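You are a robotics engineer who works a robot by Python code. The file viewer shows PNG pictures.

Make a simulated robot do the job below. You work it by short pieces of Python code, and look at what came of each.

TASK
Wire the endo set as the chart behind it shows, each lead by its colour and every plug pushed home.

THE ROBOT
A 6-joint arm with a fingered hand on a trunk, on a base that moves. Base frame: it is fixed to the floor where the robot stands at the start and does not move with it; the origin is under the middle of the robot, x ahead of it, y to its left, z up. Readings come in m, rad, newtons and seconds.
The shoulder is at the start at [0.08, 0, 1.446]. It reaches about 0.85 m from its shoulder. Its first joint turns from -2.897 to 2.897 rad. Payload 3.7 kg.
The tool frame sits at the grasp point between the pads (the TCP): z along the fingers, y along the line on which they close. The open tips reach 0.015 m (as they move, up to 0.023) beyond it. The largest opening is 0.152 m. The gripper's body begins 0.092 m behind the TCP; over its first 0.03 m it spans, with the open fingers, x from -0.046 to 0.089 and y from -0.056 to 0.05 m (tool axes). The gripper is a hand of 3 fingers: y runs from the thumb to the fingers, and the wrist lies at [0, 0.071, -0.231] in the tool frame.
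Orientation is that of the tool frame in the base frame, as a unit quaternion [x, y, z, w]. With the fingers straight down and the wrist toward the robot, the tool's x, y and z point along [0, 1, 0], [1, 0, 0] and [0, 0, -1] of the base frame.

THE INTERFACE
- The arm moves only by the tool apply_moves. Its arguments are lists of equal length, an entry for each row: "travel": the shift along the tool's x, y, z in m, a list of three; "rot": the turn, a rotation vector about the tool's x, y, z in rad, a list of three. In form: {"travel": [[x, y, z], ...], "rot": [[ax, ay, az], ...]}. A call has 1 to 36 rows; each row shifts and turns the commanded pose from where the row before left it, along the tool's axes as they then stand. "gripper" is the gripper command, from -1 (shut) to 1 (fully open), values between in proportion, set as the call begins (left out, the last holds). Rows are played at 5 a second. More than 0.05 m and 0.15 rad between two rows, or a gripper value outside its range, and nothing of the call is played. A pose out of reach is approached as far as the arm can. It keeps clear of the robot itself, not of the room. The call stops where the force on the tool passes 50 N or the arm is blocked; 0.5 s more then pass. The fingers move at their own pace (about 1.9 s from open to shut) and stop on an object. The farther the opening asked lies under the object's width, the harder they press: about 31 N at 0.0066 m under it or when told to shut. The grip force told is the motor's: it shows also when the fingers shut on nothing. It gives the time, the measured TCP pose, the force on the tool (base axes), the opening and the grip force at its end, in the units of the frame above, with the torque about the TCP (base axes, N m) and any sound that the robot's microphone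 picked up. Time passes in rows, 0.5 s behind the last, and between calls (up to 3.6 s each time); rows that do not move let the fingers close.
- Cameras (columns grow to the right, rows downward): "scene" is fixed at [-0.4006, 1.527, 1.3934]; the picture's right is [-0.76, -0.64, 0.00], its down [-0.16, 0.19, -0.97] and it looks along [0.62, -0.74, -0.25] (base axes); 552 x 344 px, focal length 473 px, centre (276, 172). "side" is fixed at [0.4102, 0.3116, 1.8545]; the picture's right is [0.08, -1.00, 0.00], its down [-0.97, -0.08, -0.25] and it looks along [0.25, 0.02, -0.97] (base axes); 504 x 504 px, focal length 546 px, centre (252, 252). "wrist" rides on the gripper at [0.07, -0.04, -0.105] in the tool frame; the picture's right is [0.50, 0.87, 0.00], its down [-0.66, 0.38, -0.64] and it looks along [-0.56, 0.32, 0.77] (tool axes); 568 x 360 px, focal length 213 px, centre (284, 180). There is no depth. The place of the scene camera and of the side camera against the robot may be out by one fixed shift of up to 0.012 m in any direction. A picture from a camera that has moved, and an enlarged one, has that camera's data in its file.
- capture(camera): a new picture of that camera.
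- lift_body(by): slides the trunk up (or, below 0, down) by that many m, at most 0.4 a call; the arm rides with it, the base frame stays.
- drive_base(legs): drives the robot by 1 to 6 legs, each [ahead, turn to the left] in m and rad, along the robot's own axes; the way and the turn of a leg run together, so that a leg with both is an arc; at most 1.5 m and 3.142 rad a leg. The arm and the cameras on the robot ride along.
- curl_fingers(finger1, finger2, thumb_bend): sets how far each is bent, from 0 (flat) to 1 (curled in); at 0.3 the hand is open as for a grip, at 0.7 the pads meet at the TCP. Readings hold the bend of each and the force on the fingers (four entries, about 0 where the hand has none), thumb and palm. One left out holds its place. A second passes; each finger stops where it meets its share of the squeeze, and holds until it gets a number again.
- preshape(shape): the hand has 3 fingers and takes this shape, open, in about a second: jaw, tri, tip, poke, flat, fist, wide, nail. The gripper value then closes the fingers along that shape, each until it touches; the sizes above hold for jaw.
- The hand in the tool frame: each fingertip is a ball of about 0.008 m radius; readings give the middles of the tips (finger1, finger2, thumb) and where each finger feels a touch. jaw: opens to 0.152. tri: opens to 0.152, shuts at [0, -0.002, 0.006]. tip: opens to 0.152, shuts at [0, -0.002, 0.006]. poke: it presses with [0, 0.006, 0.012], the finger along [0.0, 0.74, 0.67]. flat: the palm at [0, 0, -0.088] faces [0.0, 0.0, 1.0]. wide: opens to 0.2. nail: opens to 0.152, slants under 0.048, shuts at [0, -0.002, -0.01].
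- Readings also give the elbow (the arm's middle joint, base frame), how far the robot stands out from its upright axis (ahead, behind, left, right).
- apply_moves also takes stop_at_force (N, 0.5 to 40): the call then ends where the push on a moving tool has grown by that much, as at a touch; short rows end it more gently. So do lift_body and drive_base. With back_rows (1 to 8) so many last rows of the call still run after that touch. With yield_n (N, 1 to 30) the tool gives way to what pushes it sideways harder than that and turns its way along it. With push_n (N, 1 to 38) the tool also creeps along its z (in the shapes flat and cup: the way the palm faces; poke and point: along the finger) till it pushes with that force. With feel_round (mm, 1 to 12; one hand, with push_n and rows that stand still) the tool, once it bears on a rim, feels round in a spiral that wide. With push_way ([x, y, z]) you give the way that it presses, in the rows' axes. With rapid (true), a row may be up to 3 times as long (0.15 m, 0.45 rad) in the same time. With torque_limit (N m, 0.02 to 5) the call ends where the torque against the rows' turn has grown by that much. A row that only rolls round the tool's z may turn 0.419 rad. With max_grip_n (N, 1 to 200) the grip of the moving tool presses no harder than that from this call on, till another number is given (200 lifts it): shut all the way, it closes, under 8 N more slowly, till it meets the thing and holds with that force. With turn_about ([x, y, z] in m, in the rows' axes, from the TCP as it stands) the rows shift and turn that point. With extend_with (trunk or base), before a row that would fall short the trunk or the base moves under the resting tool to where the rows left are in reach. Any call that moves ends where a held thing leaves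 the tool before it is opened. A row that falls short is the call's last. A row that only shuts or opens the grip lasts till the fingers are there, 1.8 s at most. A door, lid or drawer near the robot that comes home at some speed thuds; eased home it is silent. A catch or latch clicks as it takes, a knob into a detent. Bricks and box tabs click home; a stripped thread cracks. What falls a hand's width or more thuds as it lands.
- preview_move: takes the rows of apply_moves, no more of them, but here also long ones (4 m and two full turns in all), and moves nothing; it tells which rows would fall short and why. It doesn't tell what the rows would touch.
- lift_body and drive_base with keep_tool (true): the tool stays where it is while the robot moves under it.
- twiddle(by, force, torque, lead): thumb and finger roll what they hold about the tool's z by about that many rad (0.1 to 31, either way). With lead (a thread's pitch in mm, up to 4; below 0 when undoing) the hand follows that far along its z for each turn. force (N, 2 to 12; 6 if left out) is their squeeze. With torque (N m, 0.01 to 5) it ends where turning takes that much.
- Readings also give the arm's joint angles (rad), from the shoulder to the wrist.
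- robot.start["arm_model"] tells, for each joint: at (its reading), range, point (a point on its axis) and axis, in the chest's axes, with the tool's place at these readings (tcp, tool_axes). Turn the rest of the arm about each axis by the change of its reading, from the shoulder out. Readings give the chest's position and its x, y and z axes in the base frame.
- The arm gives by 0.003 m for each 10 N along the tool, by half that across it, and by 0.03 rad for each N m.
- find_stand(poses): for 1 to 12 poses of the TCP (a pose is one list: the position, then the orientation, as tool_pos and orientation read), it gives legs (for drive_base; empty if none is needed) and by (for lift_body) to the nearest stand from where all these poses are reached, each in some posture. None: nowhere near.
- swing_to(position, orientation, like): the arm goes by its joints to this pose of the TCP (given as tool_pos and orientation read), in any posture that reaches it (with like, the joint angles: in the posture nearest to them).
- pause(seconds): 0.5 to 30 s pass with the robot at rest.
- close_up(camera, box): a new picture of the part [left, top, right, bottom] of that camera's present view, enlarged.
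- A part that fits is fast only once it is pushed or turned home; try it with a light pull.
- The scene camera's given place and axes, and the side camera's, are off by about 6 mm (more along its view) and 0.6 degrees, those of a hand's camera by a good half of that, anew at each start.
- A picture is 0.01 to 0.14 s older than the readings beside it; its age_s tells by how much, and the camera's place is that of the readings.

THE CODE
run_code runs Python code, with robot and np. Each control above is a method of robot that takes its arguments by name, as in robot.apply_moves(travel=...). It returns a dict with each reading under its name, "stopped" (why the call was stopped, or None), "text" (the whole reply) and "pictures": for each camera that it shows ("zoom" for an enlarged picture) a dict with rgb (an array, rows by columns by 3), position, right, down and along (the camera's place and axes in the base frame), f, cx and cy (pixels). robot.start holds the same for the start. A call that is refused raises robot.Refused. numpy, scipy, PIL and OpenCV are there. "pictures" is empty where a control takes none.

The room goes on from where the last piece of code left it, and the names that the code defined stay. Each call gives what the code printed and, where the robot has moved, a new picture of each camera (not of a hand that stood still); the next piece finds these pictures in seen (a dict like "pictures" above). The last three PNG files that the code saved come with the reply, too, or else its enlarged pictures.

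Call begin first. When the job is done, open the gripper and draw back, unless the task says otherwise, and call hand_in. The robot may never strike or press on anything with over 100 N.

Request:
begin()

```text
The code runs in /workdir/runs/start0.
time_s: 0.0
tool_pos: [0.5384, -0.0117, 0.9227]
orientation: [0.707, 0.708, 0.0, 0.0]
force: [-0.3, 0.7, -0.3]
wrist_torque: [0.0, 0.01, -0.02]
grip_width: 0.1519
grasp_force: 0.2
shape: jaw
bend: [0.3, 0.3, 0.3]
finger forces: [0.0, 0.0, 0.1, 0.0, 0.0, 0.0]
fingertips: [[0.0731, 0.0421, 0.0059], [-0.0732, 0.0424, 0.0057], [0.0003, -0.0848, 0.0061]]
joint angles: [0.023, 0.876, 0.0, 0.435, -0.016, -2.011, -0.023]
elbow: [0.3647, -0.0047, 1.2517]
trunk travel left (down, up): [-0.806, 0.034]
robot x, y, heading: [0.0007, -0.0011, 0.0]
stands out: [0.66, 0.268, 0.304, 0.304]
chest position: [0.0001, 0.0003, 1.4453]
chest axes: [[1.0, 0.0, 0.0], [0.0, 1.0, 0.0], [0.0, 0.0, 1.0]]
at 0 s; pictures: scene, wrist, side
```

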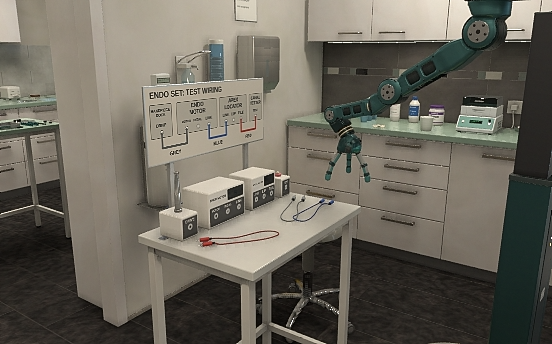

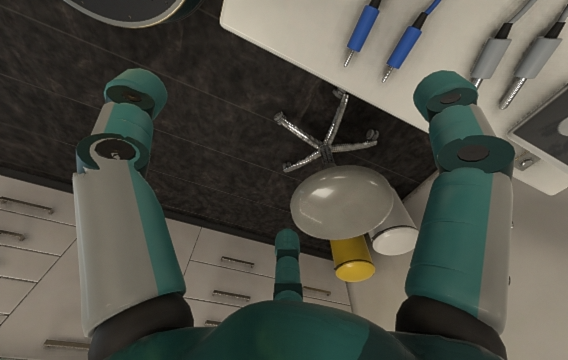

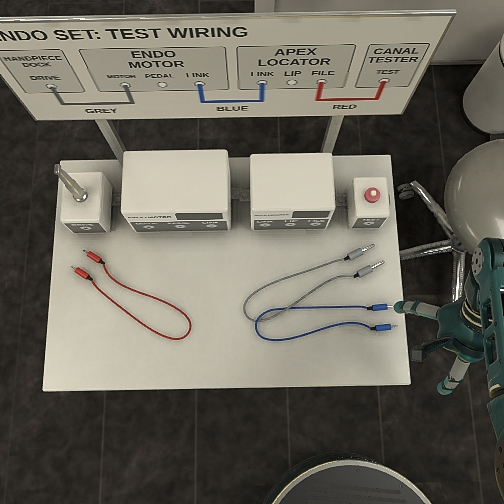

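```python
print(robot.start.keys())
print(robot.start['arm_model'])
for k,v in robot.start['pictures'].items():
    print(k, {a:b for a,b in v.items() if a!='rgb'})
from PIL import Image
def save(p,name):
    Image.fromarray(np.asarray(p['rgb']).astype(np.uint8)).save(name)
r=robot.close_up(camera='scene',box=[135,70,275,175]); save(r['pictures']['zoom'],'a.png')
print(r['text'])
r=robot.close_up(camera='scene',box=[150,155,300,255]); save(r['pictures']['zoom'],'b.png')
r=robot.close_up(camera='side',box=[230,220,410,360]); save(r['pictures']['zoom'],'c.png')
print(r['pictures']['zoom']['rgb'].shape)
```

```text
dict_keys(['stopped', 'text', 'time_s', 'tool_pos', 'orientation', 'force', 'wrist_torque', 'grip_width', 'grasp_force', 'shape', 'bend', 'finger forces', 'fingertips', 'joint angles', 'elbow', 'trunk travel left (down, up)', 'robot x, y, heading', 'stands out', 'chest position', 'chest axes', 'pictures', 'arm_model'])
{'at': [0.02182, 0.87685, 0.0, 0.43511, -0.01553, -2.0101, -0.02339], 'range': [[-2.86234, 2.86234], [-1.15192, 2.16421], [0.0, 0.0], [0.03491, 2.56563], [-2.86234, 2.86234], [-2.00713, 0.95993], [-3.00197, 3.00197]], 'point': [[0.0799, 0.0, 0.0983], [0.0799, 0.0, 0.0001], [0.1586, -0.0017, -0.0654], [0.3647, -0.0062, -0.1912], [0.4366, -0.0078, -0.2466], [0.6086, -0.0116, -0.2921], [0.5637, -0.0116, -0.3457]], 'axis': [[0.0, 0.0, -1.0], [-0.0219, -0.9998, 0.0], [0.0, 0.0, 0.0], [-0.0219, -0.9998, 0.0], [0.9665, -0.0211, -0.2558], [-0.0179, -0.9997, 0.015], [-0.6427, 0.0, -0.7661]], 'slides': [False, False, False, False, False, False, False], 'tcp': [0.538, -0.0116, -0.5227], 'tool_axes': [[0.0, 1.0, 0.0], [1.0, 0.0, 0.0001], [0.0001, 0.0, -1.0]]}
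scene {'position': array([-0.4006,  1.527 ,  1.3934]), 'right': array([-0.7647, -0.6444,  0.    ]), 'down': array([-0.1606,  0.1906, -0.9684]), 'along': array([ 0.624 , -0.7406, -0.2493]), 'f': 472.6, 'cx': 276.0, 'cy': 172.0, 'age_s': 0.125}
wrist {'position': array([0.4966, 0.0596, 1.0271]), 'right': array([8.663e-01, 4.996e-01, 6.000e-04]), 'down': array([ 0.3821, -0.6635,  0.6432]), 'along': array([ 0.3217, -0.557 , -0.7656]), 'f': 212.9, 'cx': 284.0, 'cy': 180.0, 'age_s': 0.136}
side {'position': array([0.4102, 0.3116, 1.8545]), 'right': array([ 0.0785, -0.9969,  0.    ]), 'down': array([-0.9659, -0.0761, -0.2475]), 'along': array([ 0.2467,  0.0194, -0.9689]), 'f': 545.9, 'cx': 252.0, 'cy': 252.0, 'age_s': 0.115}
3.28 times; it has an f, cx and cy of its own
(504, 504, 3)
at 0 s; pictures: a.png, b.png, c.png
```

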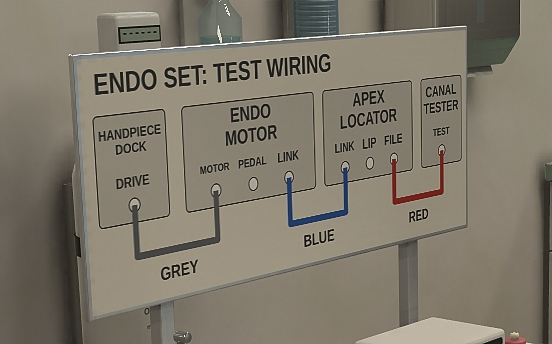

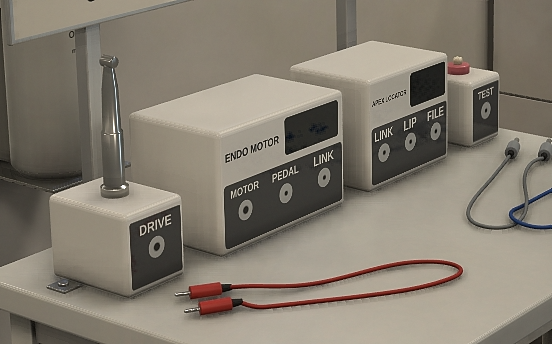

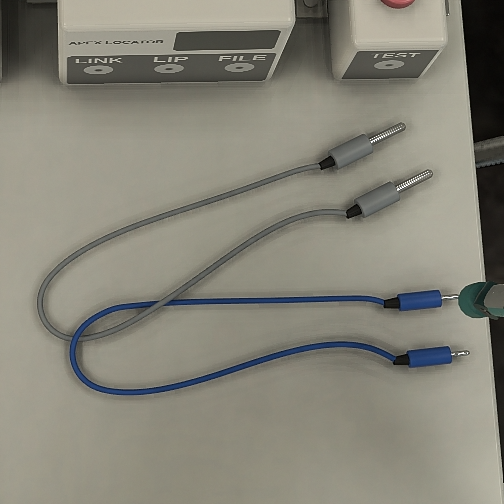

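```python
import cv2, pickle
from scipy.spatial.transform import Rotation as R
np.set_printoptions(precision=4,suppress=True)
Z={}
def zoom(cam,box,name):
    r=robot.close_up(camera=cam,box=box); p=r['pictures']['zoom']; Z[name]=p; save(p,name+'.png'); return p
def ray(p,u,v):
    d=np.array(p['along'])+np.array(p['right'])*(u-p['cx'])/p['f']+np.array(p['down'])*(v-p['cy'])/p['f']
    return np.array(p['position']),d/np.linalg.norm(d)
def onz(p,u,v,z):
    o,d=ray(p,u,v); return o+d*(z-o[2])/d[2]
def proj(p,X):
    d=np.array(X)-p['position']; z=d@p['along']
    return np.array([p['cx']+p['f']*(d@p['right'])/z,p['cy']+p['f']*(d@p['down'])/z])
def tri(*obs):
    A=np.zeros((3,3));b=np.zeros(3);rs=[]
    for p,u,v in obs:
        o,d=ray(p,u,v);M=np.eye(3)-np.outer(d,d);A+=M;b+=M@o;rs.append((o,M))
    X=np.linalg.solve(A,b)
    return X,np.array([np.linalg.norm(M@(X-o)) for o,M in rs])
zoom('scene',[155,190,247,247],'s1')
zoom('scene',[230,160,340,230],'s2')
zoom('side',[50,195,140,285],'d1')
```

```text
at 0 s; pictures: s1.png, s2.png, d1.png
```

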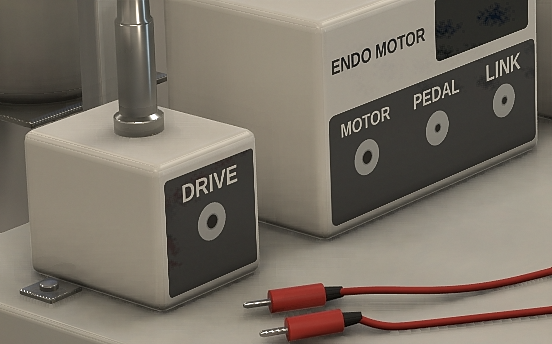

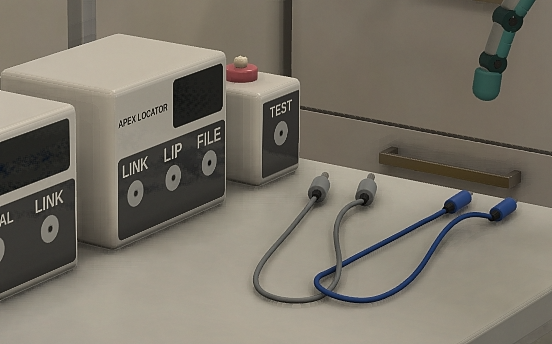

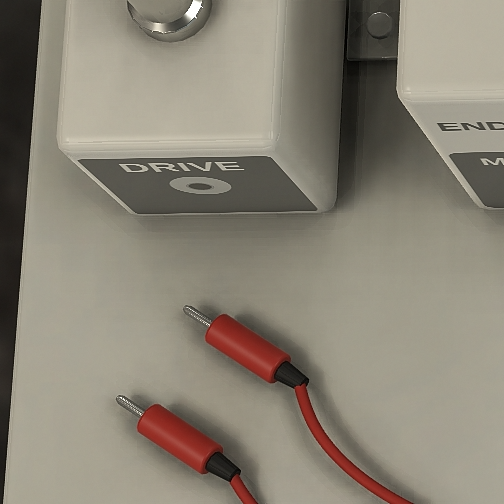

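```python
zoom('side',[135,170,235,270],'d2')
zoom('side',[245,170,345,270],'d3')
zoom('side',[310,215,430,335],'d4')
```

```text
at 0 s; pictures: d2.png, d3.png, d4.png
```

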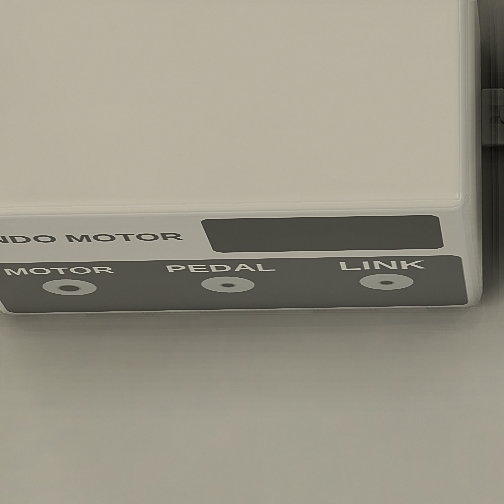

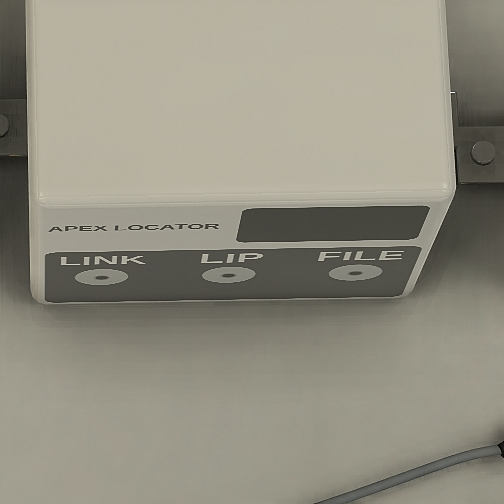

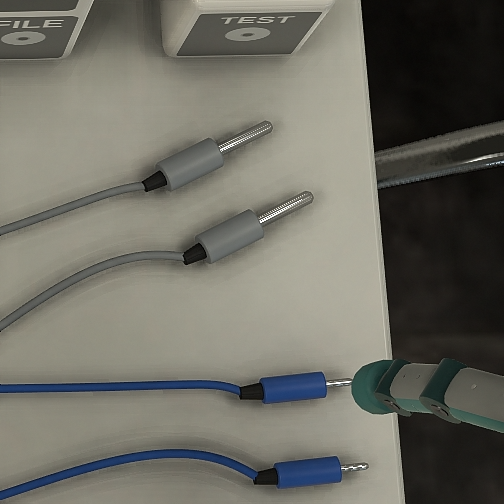

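```python
obs={'DRIVE':[('s1',211.5,221),('d1',200,186)],
'MOTOR':[('s1',367,157),('d2',69.5,288)],
'PEDAL':[('s1',438,128),('d2',227.5,285.5)],
'LINK1':[('s1',504.5,100.5),('d2',387,283),('s2',50.5,229)],
'LINK2':[('s2',135.5,193.5),('d3',102,277.5)],
'LIP':[('s2',173,178),('d3',228.5,275.5)],
'FILE':[('s2',209.5,163.5),('d3',355.5,273)],
'TEST':[('s2',281,133.5),('d4',248,34)],
'r1tip':[('s1',244,306),('d1',184,309)],
'r1back':[('s1',343,291),('d1',305,383)],
'r2tip':[('s1',260,334),('d1',118,399)],
'r2back':[('s1',361,317),('d1',237,475)],
'g1back':[('s2',313,200),('d4',144,185)],
'g2back':[('s2',361,202),('d4',184,258)],
'b1back':[('s2',445,211),('d4',240,393)],
'b2back':[('s2',491,216),('d4',255,479)],
}
P={}
for k,v in obs.items():
    X,e=tri(*[(Z[n],u,w) for n,u,w in v]);P[k]=X;print(k,X,e)
sd=robot.start['pictures']['side']
for uv in [(43,390),(411,383),(391,156),(61,161)]: print(onz(sd,*uv,0.75))
```

```text
DRIVE [0.6842 0.649  0.866 ] [0.0009 0.0009]
MOTOR [0.6956 0.5303 0.8658] [0.0007 0.0007]
PEDAL [0.7011 0.4711 0.8656] [0.0005 0.0005]
LINK1 [0.707  0.4117 0.8654] [0.0004 0.0007 0.0003]
LINK2 [0.7171 0.3109 0.865 ] [0.0006 0.0006]
LIP [0.7217 0.2635 0.8648] [0.0006 0.0006]
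FILE [0.7264 0.2158 0.8643] [0.0004 0.0004]
TEST [0.7366 0.1146 0.8641] [0.0004 0.0004]
r1tip [0.6491 0.6592 0.8319] [0.0008 0.0008]
r1back [0.6261 0.6134 0.8319] [0.0004 0.0004]
r2tip [0.616  0.6771 0.8317] [0.001 0.001]
r2back [0.5924 0.6318 0.8326] [0.0006 0.0006]
g1back [0.6716 0.154  0.8307] [0.0009 0.0009]
g2back [0.6388 0.1347 0.8311] [0.001 0.001]
b1back [0.5787 0.107  0.8295] [0.0005 0.0005]
b2back [0.5406 0.0999 0.8318] [0.0006 0.0006]
[0.3807 0.7205 0.75  ]
[0.4508 0.0009 0.75  ]
[0.9313 0.0478 0.75  ]
[0.8629 0.7651 0.75  ]
at 0 s; pictures: none, as the robot has not moved
```

```python
last=robot.start
def still(n=1,**k):
    global last
    last=robot.apply_moves(travel=[[0,0,0]]*n,rot=[[0,0,0]]*n,**k); return last
def show(r,keys=('time_s','stopped','tool_pos','orientation','force','wrist_torque','grip_width','grasp_force','bend','fingertips','finger forces')):
    print({k:r.get(k) for k in keys})
r=robot.preshape(shape='nail'); print(r['text'])
for g in [0,-0.4,-0.6,-0.7,-0.8,-0.9,-1]:
    r=still(1,gripper=g); print(g,r['grip_width'],r['bend'],r['fingertips'])
r=still(1,gripper=-0.7)
print(r['text'])
zoom('scene',[310,90,410,200],'h1')
zoom('side',[380,270,504,400],'h2')
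```

```text
time_s: 0.9
tool_pos: [0.5385, -0.0116, 0.9227]
orientation: [0.707, 0.708, 0.0, 0.0]
force: [-0.1, 0.3, -0.9]
wrist_torque: [0.02, 0.01, 0.01]
grip_width: 0.1519
grasp_force: 0.1
shape: nail
bend: [0.3, 0.3, 0.3]
finger forces: [0.0, 0.1, 0.1, 0.0, 0.0, 0.0]
fingertips: [[0.0731, 0.0421, 0.0059], [-0.0732, 0.0424, 0.0057], [0.0003, -0.0848, 0.0061]]
joint angles: [0.023, 0.876, 0.0, 0.435, -0.016, -2.011, -0.023]
elbow: [0.3647, -0.0047, 1.2517]
trunk travel left (down, up): [-0.806, 0.034]
robot x, y, heading: [0.0007, -0.0011, 0.0]
stands out: [0.66, 0.268, 0.304, 0.304]
chest position: [0.0001, 0.0003, 1.4453]
chest axes: [[1.0, 0.0, -0.0001], [0.0, 1.0, 0.0], [0.0001, 0.0, 1.0]]
0 0.0719 [0.52, 0.52, 0.51] [[0.0362, 0.0207, 0.0053], [-0.0378, 0.0211, 0.006], [0.0002, -0.0446, 0.0056]]
-0.4 0.0471 [0.63, 0.63, 0.49] [[0.0271, 0.0149, -0.0102], [-0.0277, 0.0149, -0.0098], [-0.0001, -0.0311, -0.0099]]
-0.6 0.0271 [0.7, 0.7, 0.54] [[0.0173, 0.0099, -0.0114], [-0.0172, 0.0097, -0.0107], [0.0002, -0.0214, -0.0109]]
-0.7 0.0216 [0.71, 0.71, 0.56] [[0.0159, 0.0083, -0.0097], [-0.0159, 0.0088, -0.0097], [-0.0004, -0.0191, -0.0099]]
-0.8 0.0151 [0.72, 0.72, 0.58] [[0.013, 0.0085, -0.0108], [-0.0132, 0.0076, -0.011], [-0.0001, -0.0157, -0.0103]]
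-0.9 0.0066 [0.75, 0.74, 0.92] [[0.0082, 0.005, -0.0111], [-0.0091, 0.0049, -0.0114], [0.0005, -0.0108, -0.0108]]
-1 0.0001 [0.76, 0.76, 0.9] [[0.0063, 0.0041, -0.0107], [-0.0056, 0.0025, -0.0114], [0.0001, -0.0054, -0.0106]]
time_s: 10.7
tool_pos: [0.5385, -0.0116, 0.9227]
orientation: [0.707, 0.708, 0.0, 0.0]
force: [-0.2, -0.3, 0.4]
mean force: [-0.26, 0.02, -0.06]
wrist_torque: [0.01, 0.01, -0.01]
grip_width: 0.0221
grasp_force: 0.0
shape: nail
bend: [0.7, 0.7, 0.56]
finger forces: [0.0, 0.0, 0.0, 0.0, 0.1, 0.1]
fingertips: [[0.017, 0.0107, -0.0108], [-0.0162, 0.0094, -0.01], [-0.0001, -0.0196, -0.0094]]
joint angles: [0.023, 0.876, 0.0, 0.435, -0.016, -2.011, -0.023]
elbow: [0.3647, -0.0047, 1.2517]
joints allow a turn about the tool's z of: [2.967, -2.967]
trunk travel left (down, up): [-0.806, 0.034]
robot x, y, heading: [0.0007, -0.0011, 0.0]
stands out: [0.66, 0.268, 0.304, 0.304]
chest position: [0.0001, 0.0003, 1.4453]
chest axes: [[1.0, 0.0, -0.0001], [0.0, 1.0, 0.0], [0.0001, 0.0, 1.0]]
at 11 s; pictures: scene, wrist, side, h1.png, h2.png
```

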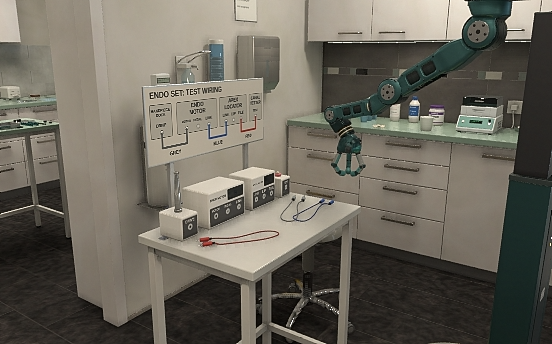

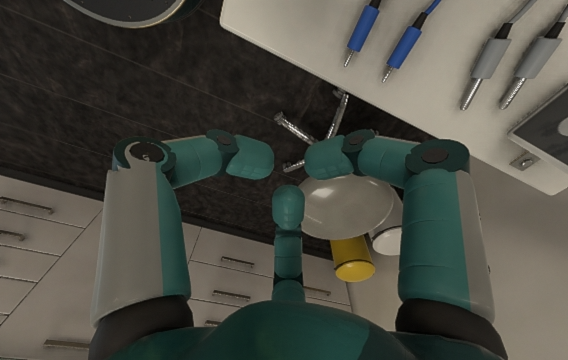

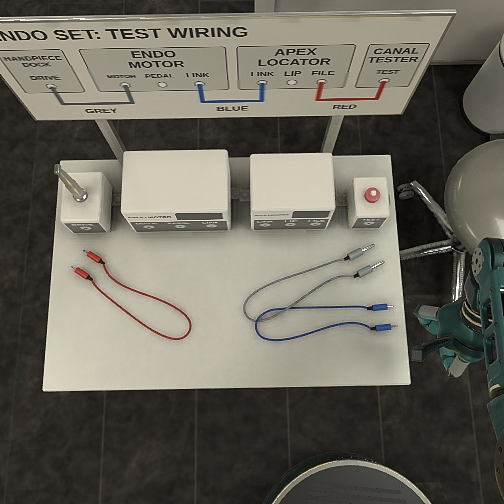

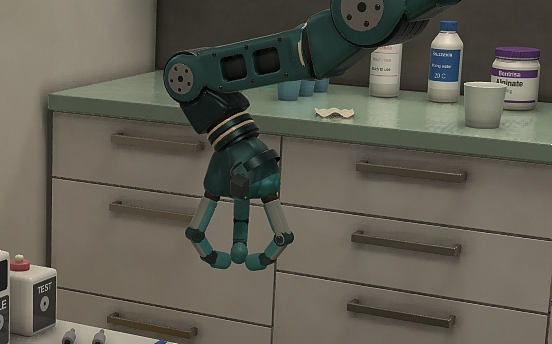

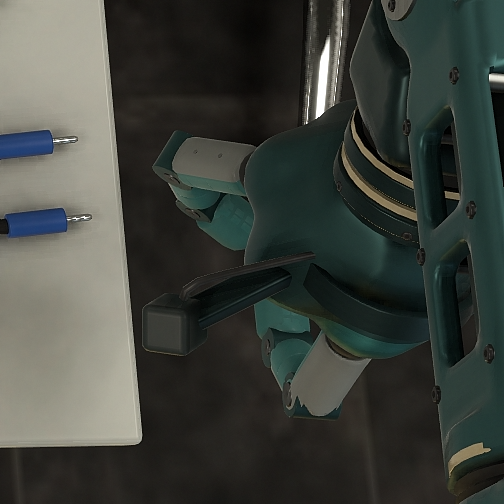

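```python
ims=[]
for sh in ['jaw','tip','tri']:
    r=robot.preshape(shape=sh)
    for g in [-0.5,-0.7,-0.8,-0.9]:
        r=still(1,gripper=g); print(sh,g,r['grip_width'],r['bend'],r['fingertips'])
        if g==-0.8:
            p=robot.close_up(camera='scene',box=[305,130,397,187])['pictures']['zoom']
            ims.append(np.vstack([p['rgb'],r['pictures']['wrist']['rgb'][:,8:560]]))
Image.fromarray(np.hstack(ims).astype(np.uint8)).save('shapes.png')
```

```text
jaw -0.5 0.0379 [0.6, 0.6, 0.6] [[0.0224, 0.0124, 0.0057], [-0.023, 0.0128, 0.0059], [0.0003, -0.027, 0.0071]]
jaw -0.7 0.0216 [0.7, 0.7, 0.64] [[0.0097, 0.0056, 0.0026], [-0.01, 0.006, 0.0027], [0.0004, -0.0151, 0.0039]]
jaw -0.8 0.016 [0.68, 0.68, 0.66] [[0.0117, 0.0069, 0.0046], [-0.0118, 0.0071, 0.0056], [-0.0004, -0.0143, 0.0055]]
Traceback (most recent call last):
  File "code6", line 9, in <module>
    ims.append(np.vstack([p['rgb'],r['pictures']['wrist']['rgb'][:,8:560]]))
                                   ~~~~~~~~~~~~~^^^^^^^^^
KeyError: 'wrist'
at 16 s; pictures: scene, wrist, side, 027_zoom.png
```

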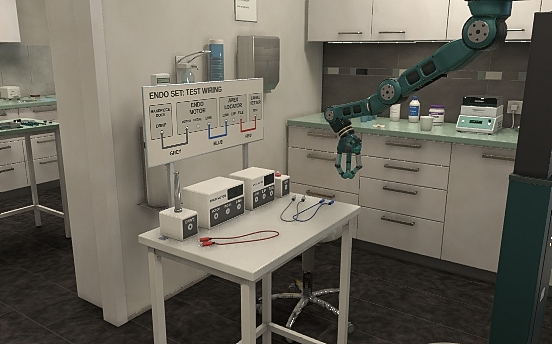

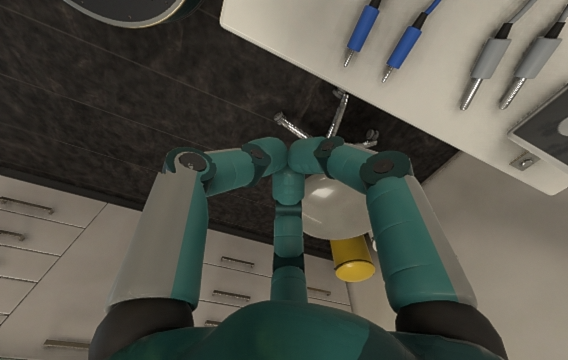

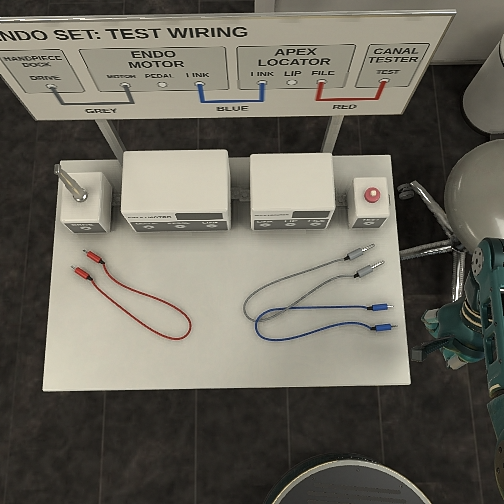

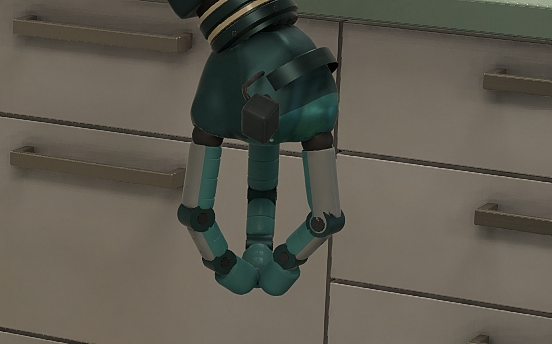

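```python
def cap(cam): return robot.capture(camera=cam)['pictures'][cam]
def curl(**k):
    global last
    last=robot.curl_fingers(**k); return last
r=robot.preshape(shape='jaw')
ims=[]
for b in [0,0.15,0.5,0.7,0.8,0.9,1.0]:
    r=curl(finger1=0.55,finger2=0.55,thumb_bend=b); print(b,r['grip_width'],r['bend'],r['fingertips'])
    if b in (0,0.8,1.0):
        p=robot.close_up(camera='scene',box=[305,130,397,187])['pictures']['zoom']
        ims.append(np.vstack([p['rgb'],cap('wrist')['rgb'][:,8:560]]))
Image.fromarray(np.hstack(ims).astype(np.uint8)).save('shapes.png')
print(r['text'])
```

```text
0 0.1237 [0.55, 0.54, 0.23] [[0.0325, 0.0188, 0.0056], [-0.0338, 0.0186, 0.0064], [-0.0006, -0.1152, -0.0128]]
0.15 0.1143 [0.55, 0.54, 0.2] [[0.0325, 0.0188, 0.0056], [-0.0338, 0.0186, 0.0064], [-0.0001, -0.1059, -0.005]]
0.5 0.0639 [0.55, 0.54, 0.5] [[0.0325, 0.0188, 0.0056], [-0.0338, 0.0186, 0.0064], [0.0003, -0.0539, 0.0089]]
0.7 0.027 [0.55, 0.54, 0.7] [[0.0325, 0.0188, 0.0056], [-0.0338, 0.0186, 0.0064], [-0.0004, -0.0083, 0.0061]]
0.8 0.0217 [0.55, 0.54, 0.84] [[0.0325, 0.0188, 0.0056], [-0.0338, 0.0186, 0.0064], [0.0001, 0.0111, -0.0094]]
0.9 0.029 [0.55, 0.54, 0.91] [[0.0325, 0.0188, 0.0056], [-0.0338, 0.0186, 0.0064], [-0.0004, 0.0217, -0.0236]]
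1.0 0.0422 [0.55, 0.54, 1.0] [[0.0325, 0.0188, 0.0056], [-0.0338, 0.0186, 0.0064], [-0.0011, 0.0294, -0.0407]]
time_s: 25.5
tool_pos: [0.5385, -0.0116, 0.9227]
orientation: [0.707, 0.708, 0.0, 0.0]
force: [0.0, -0.9, -0.8]
mean force: [-0.04, -0.11, 0.02]
wrist_torque: [-0.01, -0.03, -0.01]
grip_width: 0.0422
grasp_force: 0.1
shape: fingers
bend: [0.55, 0.54, 1.0]
finger forces: [0.0, 0.0, 0.1, 0.0, 0.0, 0.0]
fingertips: [[0.0325, 0.0188, 0.0056], [-0.0338, 0.0186, 0.0064], [-0.0011, 0.0294, -0.0407]]
joint angles: [0.023, 0.876, 0.0, 0.435, -0.016, -2.011, -0.023]
elbow: [0.3647, -0.0047, 1.2517]
trunk travel left (down, up): [-0.806, 0.034]
robot x, y, heading: [0.0007, -0.0011, 0.0]
stands out: [0.66, 0.268, 0.304, 0.304]
chest position: [0.0001, 0.0003, 1.4453]
chest axes: [[1.0, 0.0, -0.0001], [0.0, 1.0, 0.0], [0.0001, 0.0, 1.0]]
at 26 s; pictures: scene, wrist, side, shapes.png
```

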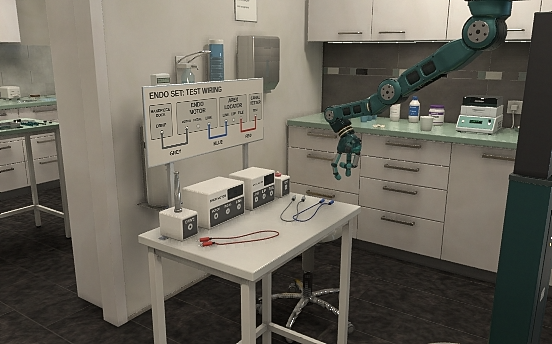

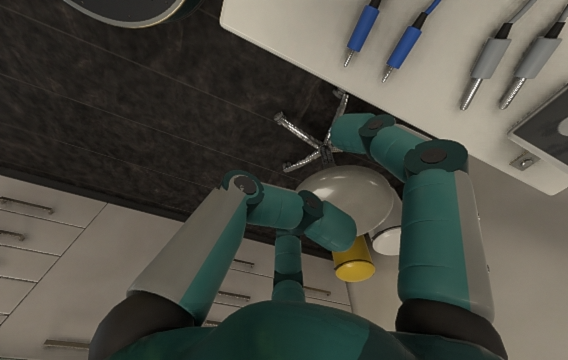

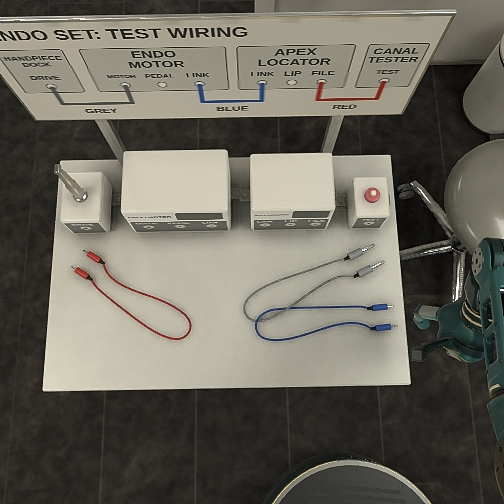

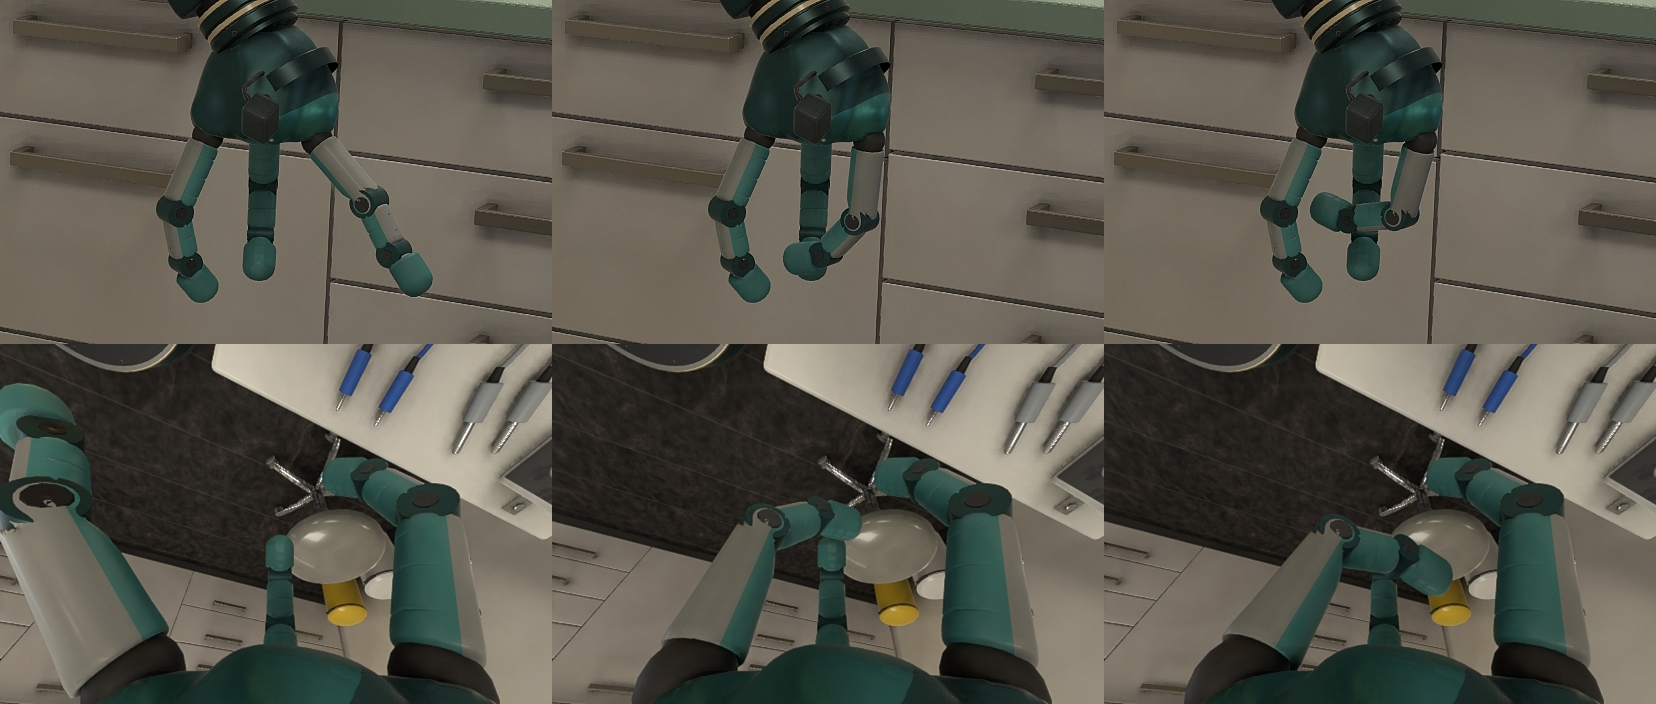

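```python
from scipy.optimize import least_squares
AM=robot.start['arm_model']; IDX=[0,1,3,4,5,6]
q_at=np.array(AM['at']);PT=np.array(AM['point']);AX=np.array(AM['axis']);RG=np.array(AM['range'])
T0=np.eye(4);T0[:3,3]=AM['tcp'];T0[:3,:3]=R.from_matrix(np.array(AM['tool_axes']).T).as_matrix()
def fk(q,pts=False):
    T=np.eye(4);ps=[]
    for i in range(7):
        ps.append(T[:3,:3]@PT[i]+T[:3,3])
        if i==2: continue
        a=AX[i]/np.linalg.norm(AX[i]);M=R.from_rotvec(a*(q[i]-q_at[i])).as_matrix()
        A=np.eye(4);A[:3,:3]=M;A[:3,3]=PT[i]-M@PT[i];T=T@A
    return (T@T0,ps) if pts else T@T0
def chestT(x,y,h,z):
    T=np.eye(4);T[:3,:3]=R.from_euler('z',h).as_matrix();T[:3,3]=[x,y,z];return T
def ik(pos,Rm,C,q0):
    T=np.eye(4);T[:3,:3]=Rm;T[:3,3]=pos;T=np.linalg.inv(C)@T
    def f(x):
        q=np.zeros(7);q[IDX]=x;F=fk(q)
        return np.r_[F[:3,3]-T[:3,3],0.2*R.from_matrix(F[:3,:3]@T[:3,:3].T).as_rotvec()]
    x0=np.clip(np.array(q0)[IDX],RG[IDX,0]+1e-3,RG[IDX,1]-1e-3)
    s=least_squares(f,x0,bounds=(RG[IDX,0],RG[IDX,1]));q=np.zeros(7);q[IDX]=s.x
    return q,np.linalg.norm(s.fun)
Dt=np.array([np.sqrt(3)/2,-0.5,0]); Zt=np.array([0,0,1.]); Lt=np.array([0.5,np.sqrt(3)/2,0])  # Lt: thumb -> finger1 (to the right)
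def gR(yaw,th,roll=0):
    # tool rotation for plug heading yaw (deg), lean-back th (deg)
    y=np.radians(yaw);t=np.radians(th)
    f=np.array([np.cos(y),np.sin(y),0]);dn=np.array([0,0,-1.]);rt=np.array([np.sin(y),-np.cos(y),0])
    z=dn*np.cos(t)+f*np.sin(t); d=f*np.cos(t)-dn*np.sin(t)
    M=np.c_[d,rt,z]@np.c_[Dt,Lt,Zt].T
    return R.from_rotvec(f*np.radians(roll)).as_matrix()@M
print(np.linalg.det(gR(0,28)))
PIN=Dt*0.0084+Zt*0.006
tg={'b1':([0.58,0.085,0.832],-85),'b2':([0.542,0.08,0.832],-80),'g1':([0.68,0.135,0.832],-60),'r1':([0.635,0.63,0.832],63),'r2':([0.6,0.65,0.832],63)}
for k in ['DRIVE','MOTOR','LINK1','LINK2','FILE','TEST']: tg[k]=(P[k]-[0.018,0.002,0],5.6)
for C in [(0.06,0.36,0.1,1.30),(0.06,0.36,0.1,1.36),(0.06,0.25,0.1,1.36)]:
    print(C)
    for k,(p,y) in tg.items():
        M=gR(y,28);q,e=ik(np.array(p)-M@PIN,M,chestT(*C),[0,0.7,0,0.8,0,-1,0]);print(' ',k,q.round(2),round(e,4))
for uv in [(43,390),(411,383),(391,156),(61,161)]: print(onz(sd,*uv,0.823))
r=curl(finger1=0.5,finger2=0.5,thumb_bend=0.5)
r=curl(finger2=1.0)
for b in [0.6,0.62,0.64,0.66,0.68]:
    r=curl(finger1=b,thumb_bend=b);print(b,r['bend'],r['fingertips'],r['finger forces'])
r=curl(finger1=0.62,thumb_bend=0.62);print(r['bend'],r['fingertips'],r['orientation'])
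zoom('scene',[305,130,397,187],'h1');zoom('scene',[130,220,370,344],'h2');
```

```text
1.0
(0.06, 0.36, 0.1, 1.3)
  b1 [ 0.43  0.29  0.    1.52 -0.57 -0.9  -3.  ] 0.0148
  b2 [ 0.44  0.15  0.    1.65 -0.6  -0.83 -3.  ] 0.0362
  g1 [ 0.41  0.42  0.    1.36 -0.02 -0.76  2.67] 0.0
  r1 [-0.11  0.63  0.    0.98  1.02 -1.62  1.09] 0.0
  r2 [-0.16  0.52  0.    1.19  1.02 -1.62  1.2 ] 0.0
  DRIVE [-0.39  0.43  0.    1.46  0.34 -0.93  2.26] 0.0
  MOTOR [-0.11  0.34  0.    1.6   0.57 -1.09  2.01] 0.0
  LINK1 [ 0.18  0.35  0.    1.59  0.77 -1.26  1.77] 0.0
  LINK2 [ 0.41  0.44  0.    1.44  0.9  -1.38  1.58] 0.0
  FILE [ 0.59  0.59  0.    1.17  0.97 -1.45  1.38] 0.0
  TEST [ 0.75  0.92  0.    0.53  1.03 -1.41  1.02] 0.0
(0.06, 0.36, 0.1, 1.36)
  b1 [ 0.46  0.28  0.    1.34 -0.54 -0.72 -2.99] 0.0
  b2 [ 0.48  0.15  0.    1.47 -0.57 -0.66 -3.  ] 0.0207
  g1 [ 0.41  0.43  0.    1.11 -0.03 -0.52  2.68] 0.0
  r1 [-0.11  0.71  0.    0.58  1.03 -1.46  0.82] 0.0
  r2 [-0.16  0.55  0.    0.9   1.02 -1.49  0.98] 0.0
  DRIVE [-0.39  0.42  0.    1.26  0.42 -0.73  2.15] 0.0
  MOTOR [-0.11  0.32  0.    1.41  0.65 -0.92  1.86] 0.0
  LINK1 [ 0.18  0.33  0.    1.39  0.83 -1.11  1.61] 0.0
  LINK2 [ 0.41  0.43  0.    1.23  0.94 -1.25  1.4 ] 0.0
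  FILE [ 0.59  0.61  0.    0.91  1.01 -1.32  1.17] 0.0
  TEST [ 0.74  0.95  0.    0.24  1.08 -1.22  0.78] 0.0151
(0.06, 0.25, 0.1, 1.36)
  b1 [ 0.18  0.21  0.    1.45 -0.75 -0.92 -2.71] 0.0
  b2 [ 0.23  0.06  0.    1.64 -0.63 -0.86 -2.88] 0.0
  g1 [ 0.19  0.35  0.    1.26 -0.29 -0.63  3.  ] 0.0097
  r1 [-0.32  0.89  0.    0.24  1.12 -1.15  0.75] 0.0144
  r2 [-0.38  0.86  0.    0.26  1.13 -1.15  0.79] 0.0
  DRIVE [-0.59  0.66  0.    0.82  0.23 -0.48  2.37] 0.0
  MOTOR [-0.36  0.44  0.    1.22  0.46 -0.72  2.1 ] 0.0
  LINK1 [-0.09  0.35  0.    1.37  0.68 -0.92  1.83] 0.0
  LINK2 [ 0.16  0.36  0.    1.34  0.83 -1.08  1.61] 0.0
  FILE [ 0.37  0.45  0.    1.2   0.94 -1.21  1.41] 0.0
  TEST [ 0.57  0.63  0.    0.87  1.01 -1.29  1.17] 0.0
[0.3827 0.6934 0.823 ]
[0.4481 0.0215 0.823 ]
[0.8968 0.0652 0.823 ]
[0.833  0.7351 0.823 ]
0.6 [0.6, 1.0, 0.62] [[0.0234, 0.0142, 0.0056], [0.0187, -0.0106, -0.0469], [0.0002, -0.0189, -0.0003]] [0.1, 0.0, 0.0, 0.1, 0.0, 0.0]
0.62 [0.62, 1.0, 0.63] [[0.0212, 0.0119, 0.0055], [0.0187, -0.0106, -0.0469], [0.0003, -0.0165, -0.0004]] [0.0, 0.1, 0.0, 0.0, 0.0, 0.0]
0.64 [0.64, 1.0, 0.65] [[0.0171, 0.01, 0.0066], [0.0187, -0.0106, -0.0469], [-0.0002, -0.0137, -0.0003]] [0.0, 0.0, 0.1, 0.1, 0.0, 0.0]
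0.66 [0.66, 1.0, 0.67] [[0.0139, 0.0081, 0.0056], [0.0187, -0.0106, -0.0469], [0.0002, -0.0098, 0.0011]] [0.0, 0.0, 0.1, 0.0, 0.0, 0.0]
0.68 [0.68, 1.0, 0.69] [[0.0099, 0.0059, 0.006], [0.0187, -0.0106, -0.0469], [-0.0001, -0.0062, 0.0013]] [0.1, 0.0, 0.0, 0.0, 0.1, 0.1]
[0.62, 1.0, 0.64] [[0.0203, 0.0117, 0.0063], [0.0187, -0.0106, -0.0469], [-0.0004, -0.0169, 0.0018]] [0.707, 0.708, 0.0, 0.0]
at 34 s; pictures: scene, wrist, side, h1.png, h2.png
```

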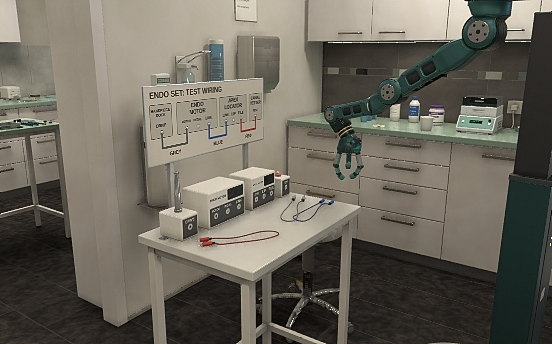

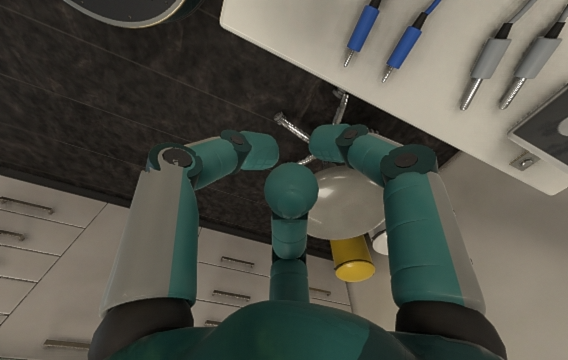

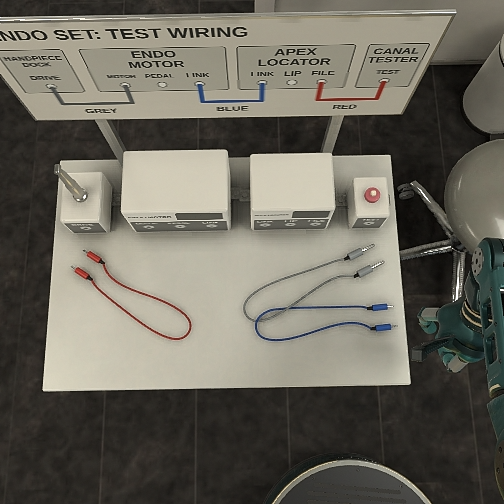

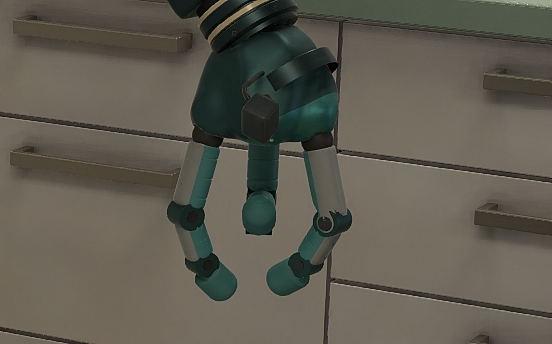

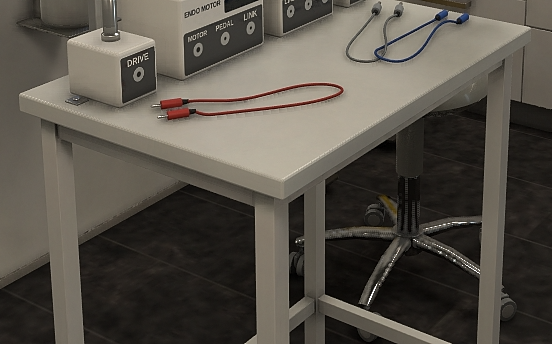

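```python
r=robot.preshape(shape='jaw')
r=curl(finger2=1.0);print(r['bend'],r['fingertips'])
for b in [0.5,0.6,0.64,0.66]:
    r=curl(finger1=b,thumb_bend=b);print(b,r['bend'],r['fingertips'])
r=curl(finger1=0.4,thumb_bend=0.4)
r=robot.preshape(shape='jaw')
r=curl(thumb_bend=1.0);print(r['bend'],r['fingertips'])
for b in [0.5,0.6,0.62,0.64,0.66,0.68,0.72,0.8]:
    r=curl(finger1=b,finger2=b);print(b,r['bend'],r['fingertips'],r['finger forces'],r['grasp_force'])
print(r['text'])
r=curl(finger1=0.62,finger2=0.62);print(r['bend'],r['fingertips'])
zoom('scene',[305,130,397,187],'h1');
```

```text
[0.3, 0.7, 0.32] [[0.073, 0.0417, 0.0066], [-0.01, 0.0062, 0.0024], [-0.0001, -0.084, 0.0074]]
0.5 [0.49, 0.97, 0.36] [[0.0416, 0.0243, 0.0072], [0.0192, -0.011, -0.0402], [-0.0006, -0.0449, 0.0064]]
0.6 [0.6, 1.0, 0.61] [[0.0246, 0.0138, 0.0057], [0.0174, -0.0101, -0.0474], [-0.0002, -0.0199, -0.0001]]
0.64 [0.64, 1.0, 0.65] [[0.0164, 0.0102, 0.0053], [0.0174, -0.0101, -0.0474], [-0.0003, -0.0126, 0.0014]]
0.66 [0.66, 1.0, 0.67] [[0.0141, 0.0079, 0.0062], [0.0174, -0.0101, -0.0474], [0.0, -0.01, 0.002]]
[0.3, 0.3, 0.8] [[0.0729, 0.0421, 0.0059], [-0.0721, 0.0416, 0.0075], [-0.0001, 0.0163, -0.0216]]
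0.5 [0.49, 0.49, 1.0] [[0.0415, 0.0244, 0.007], [-0.0419, 0.0235, 0.0068], [0.0003, 0.0291, -0.0435]] [0.1, 0.1, 0.0, 0.0, 0.0, 0.1] 0.1
0.6 [0.6, 0.6, 1.0] [[0.0237, 0.0139, 0.0063], [-0.0244, 0.0142, 0.0062], [-0.0001, 0.0284, -0.0402]] [0.1, 0.0, 0.1, 0.0, 0.1, 0.1] 0.0
0.62 [0.62, 0.62, 1.0] [[0.0203, 0.0118, 0.0057], [-0.0202, 0.0123, 0.0058], [0.0006, 0.0307, -0.0398]] [0.1, 0.0, 0.0, 0.1, 0.1, 0.0] 0.1
0.64 [0.64, 0.64, 0.99] [[0.0168, 0.0099, 0.0061], [-0.0171, 0.0095, 0.006], [0.0006, 0.0307, -0.0398]] [0.0, 0.0, 0.0, 0.1, 0.0, 0.1] 0.0
0.66 [0.66, 0.66, 1.0] [[0.0135, 0.0075, 0.0053], [-0.0142, 0.0079, 0.0064], [0.0004, 0.0293, -0.0392]] [0.0, 0.0, 0.1, 0.0, 0.1, 0.0] 0.0
0.68 [0.68, 0.68, 1.0] [[0.0106, 0.0057, 0.0056], [-0.0111, 0.0059, 0.0055], [-0.0003, 0.0303, -0.0413]] [0.1, 0.0, 0.0, 0.0, 0.0, 0.1] 0.0
0.72 [0.71, 0.7, 1.0] [[0.0061, 0.0036, 0.0048], [-0.007, 0.0033, 0.0056], [-0.0001, 0.0287, -0.0412]] [0.1, 0.0, 0.0, 0.0, 0.1, 0.0] 0.1
0.8 [0.72, 0.72, 1.0] [[0.0047, 0.0032, 0.0012], [-0.0062, 0.0031, 0.0009], [-0.0003, 0.0298, -0.041]] [0.0, 0.1, 0.0, 0.0, 0.0, 0.0] 0.1
time_s: 52.7
tool_pos: [0.5385, -0.0116, 0.9226]
orientation: [0.707, 0.708, 0.0, 0.0]
force: [0.1, 1.0, -0.3]
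mean force: [0.21, 0.1, -0.01]
wrist_torque: [0.0, 0.01, 0.0]
grip_width: 0.034
grasp_force: 0.1
shape: fingers
bend: [0.72, 0.72, 1.0]
finger forces: [0.0, 0.1, 0.0, 0.0, 0.0, 0.0]
fingertips: [[0.0047, 0.0032, 0.0012], [-0.0062, 0.0031, 0.0009], [-0.0003, 0.0298, -0.041]]
joint angles: [0.023, 0.876, 0.0, 0.435, -0.016, -2.011, -0.023]
elbow: [0.3647, -0.0047, 1.2517]
trunk travel left (down, up): [-0.806, 0.034]
robot x, y, heading: [0.0007, -0.0011, 0.0]
stands out: [0.66, 0.268, 0.304, 0.304]
chest position: [0.0001, 0.0003, 1.4453]
chest axes: [[1.0, 0.0, -0.0001], [0.0, 1.0, 0.0], [0.0001, 0.0, 1.0]]
[0.62, 0.62, 1.0] [[0.0202, 0.0112, 0.0053], [-0.0196, 0.0113, 0.0063], [-0.0003, 0.0298, -0.041]]
at 54 s; pictures: scene, wrist, side, h1.png
```

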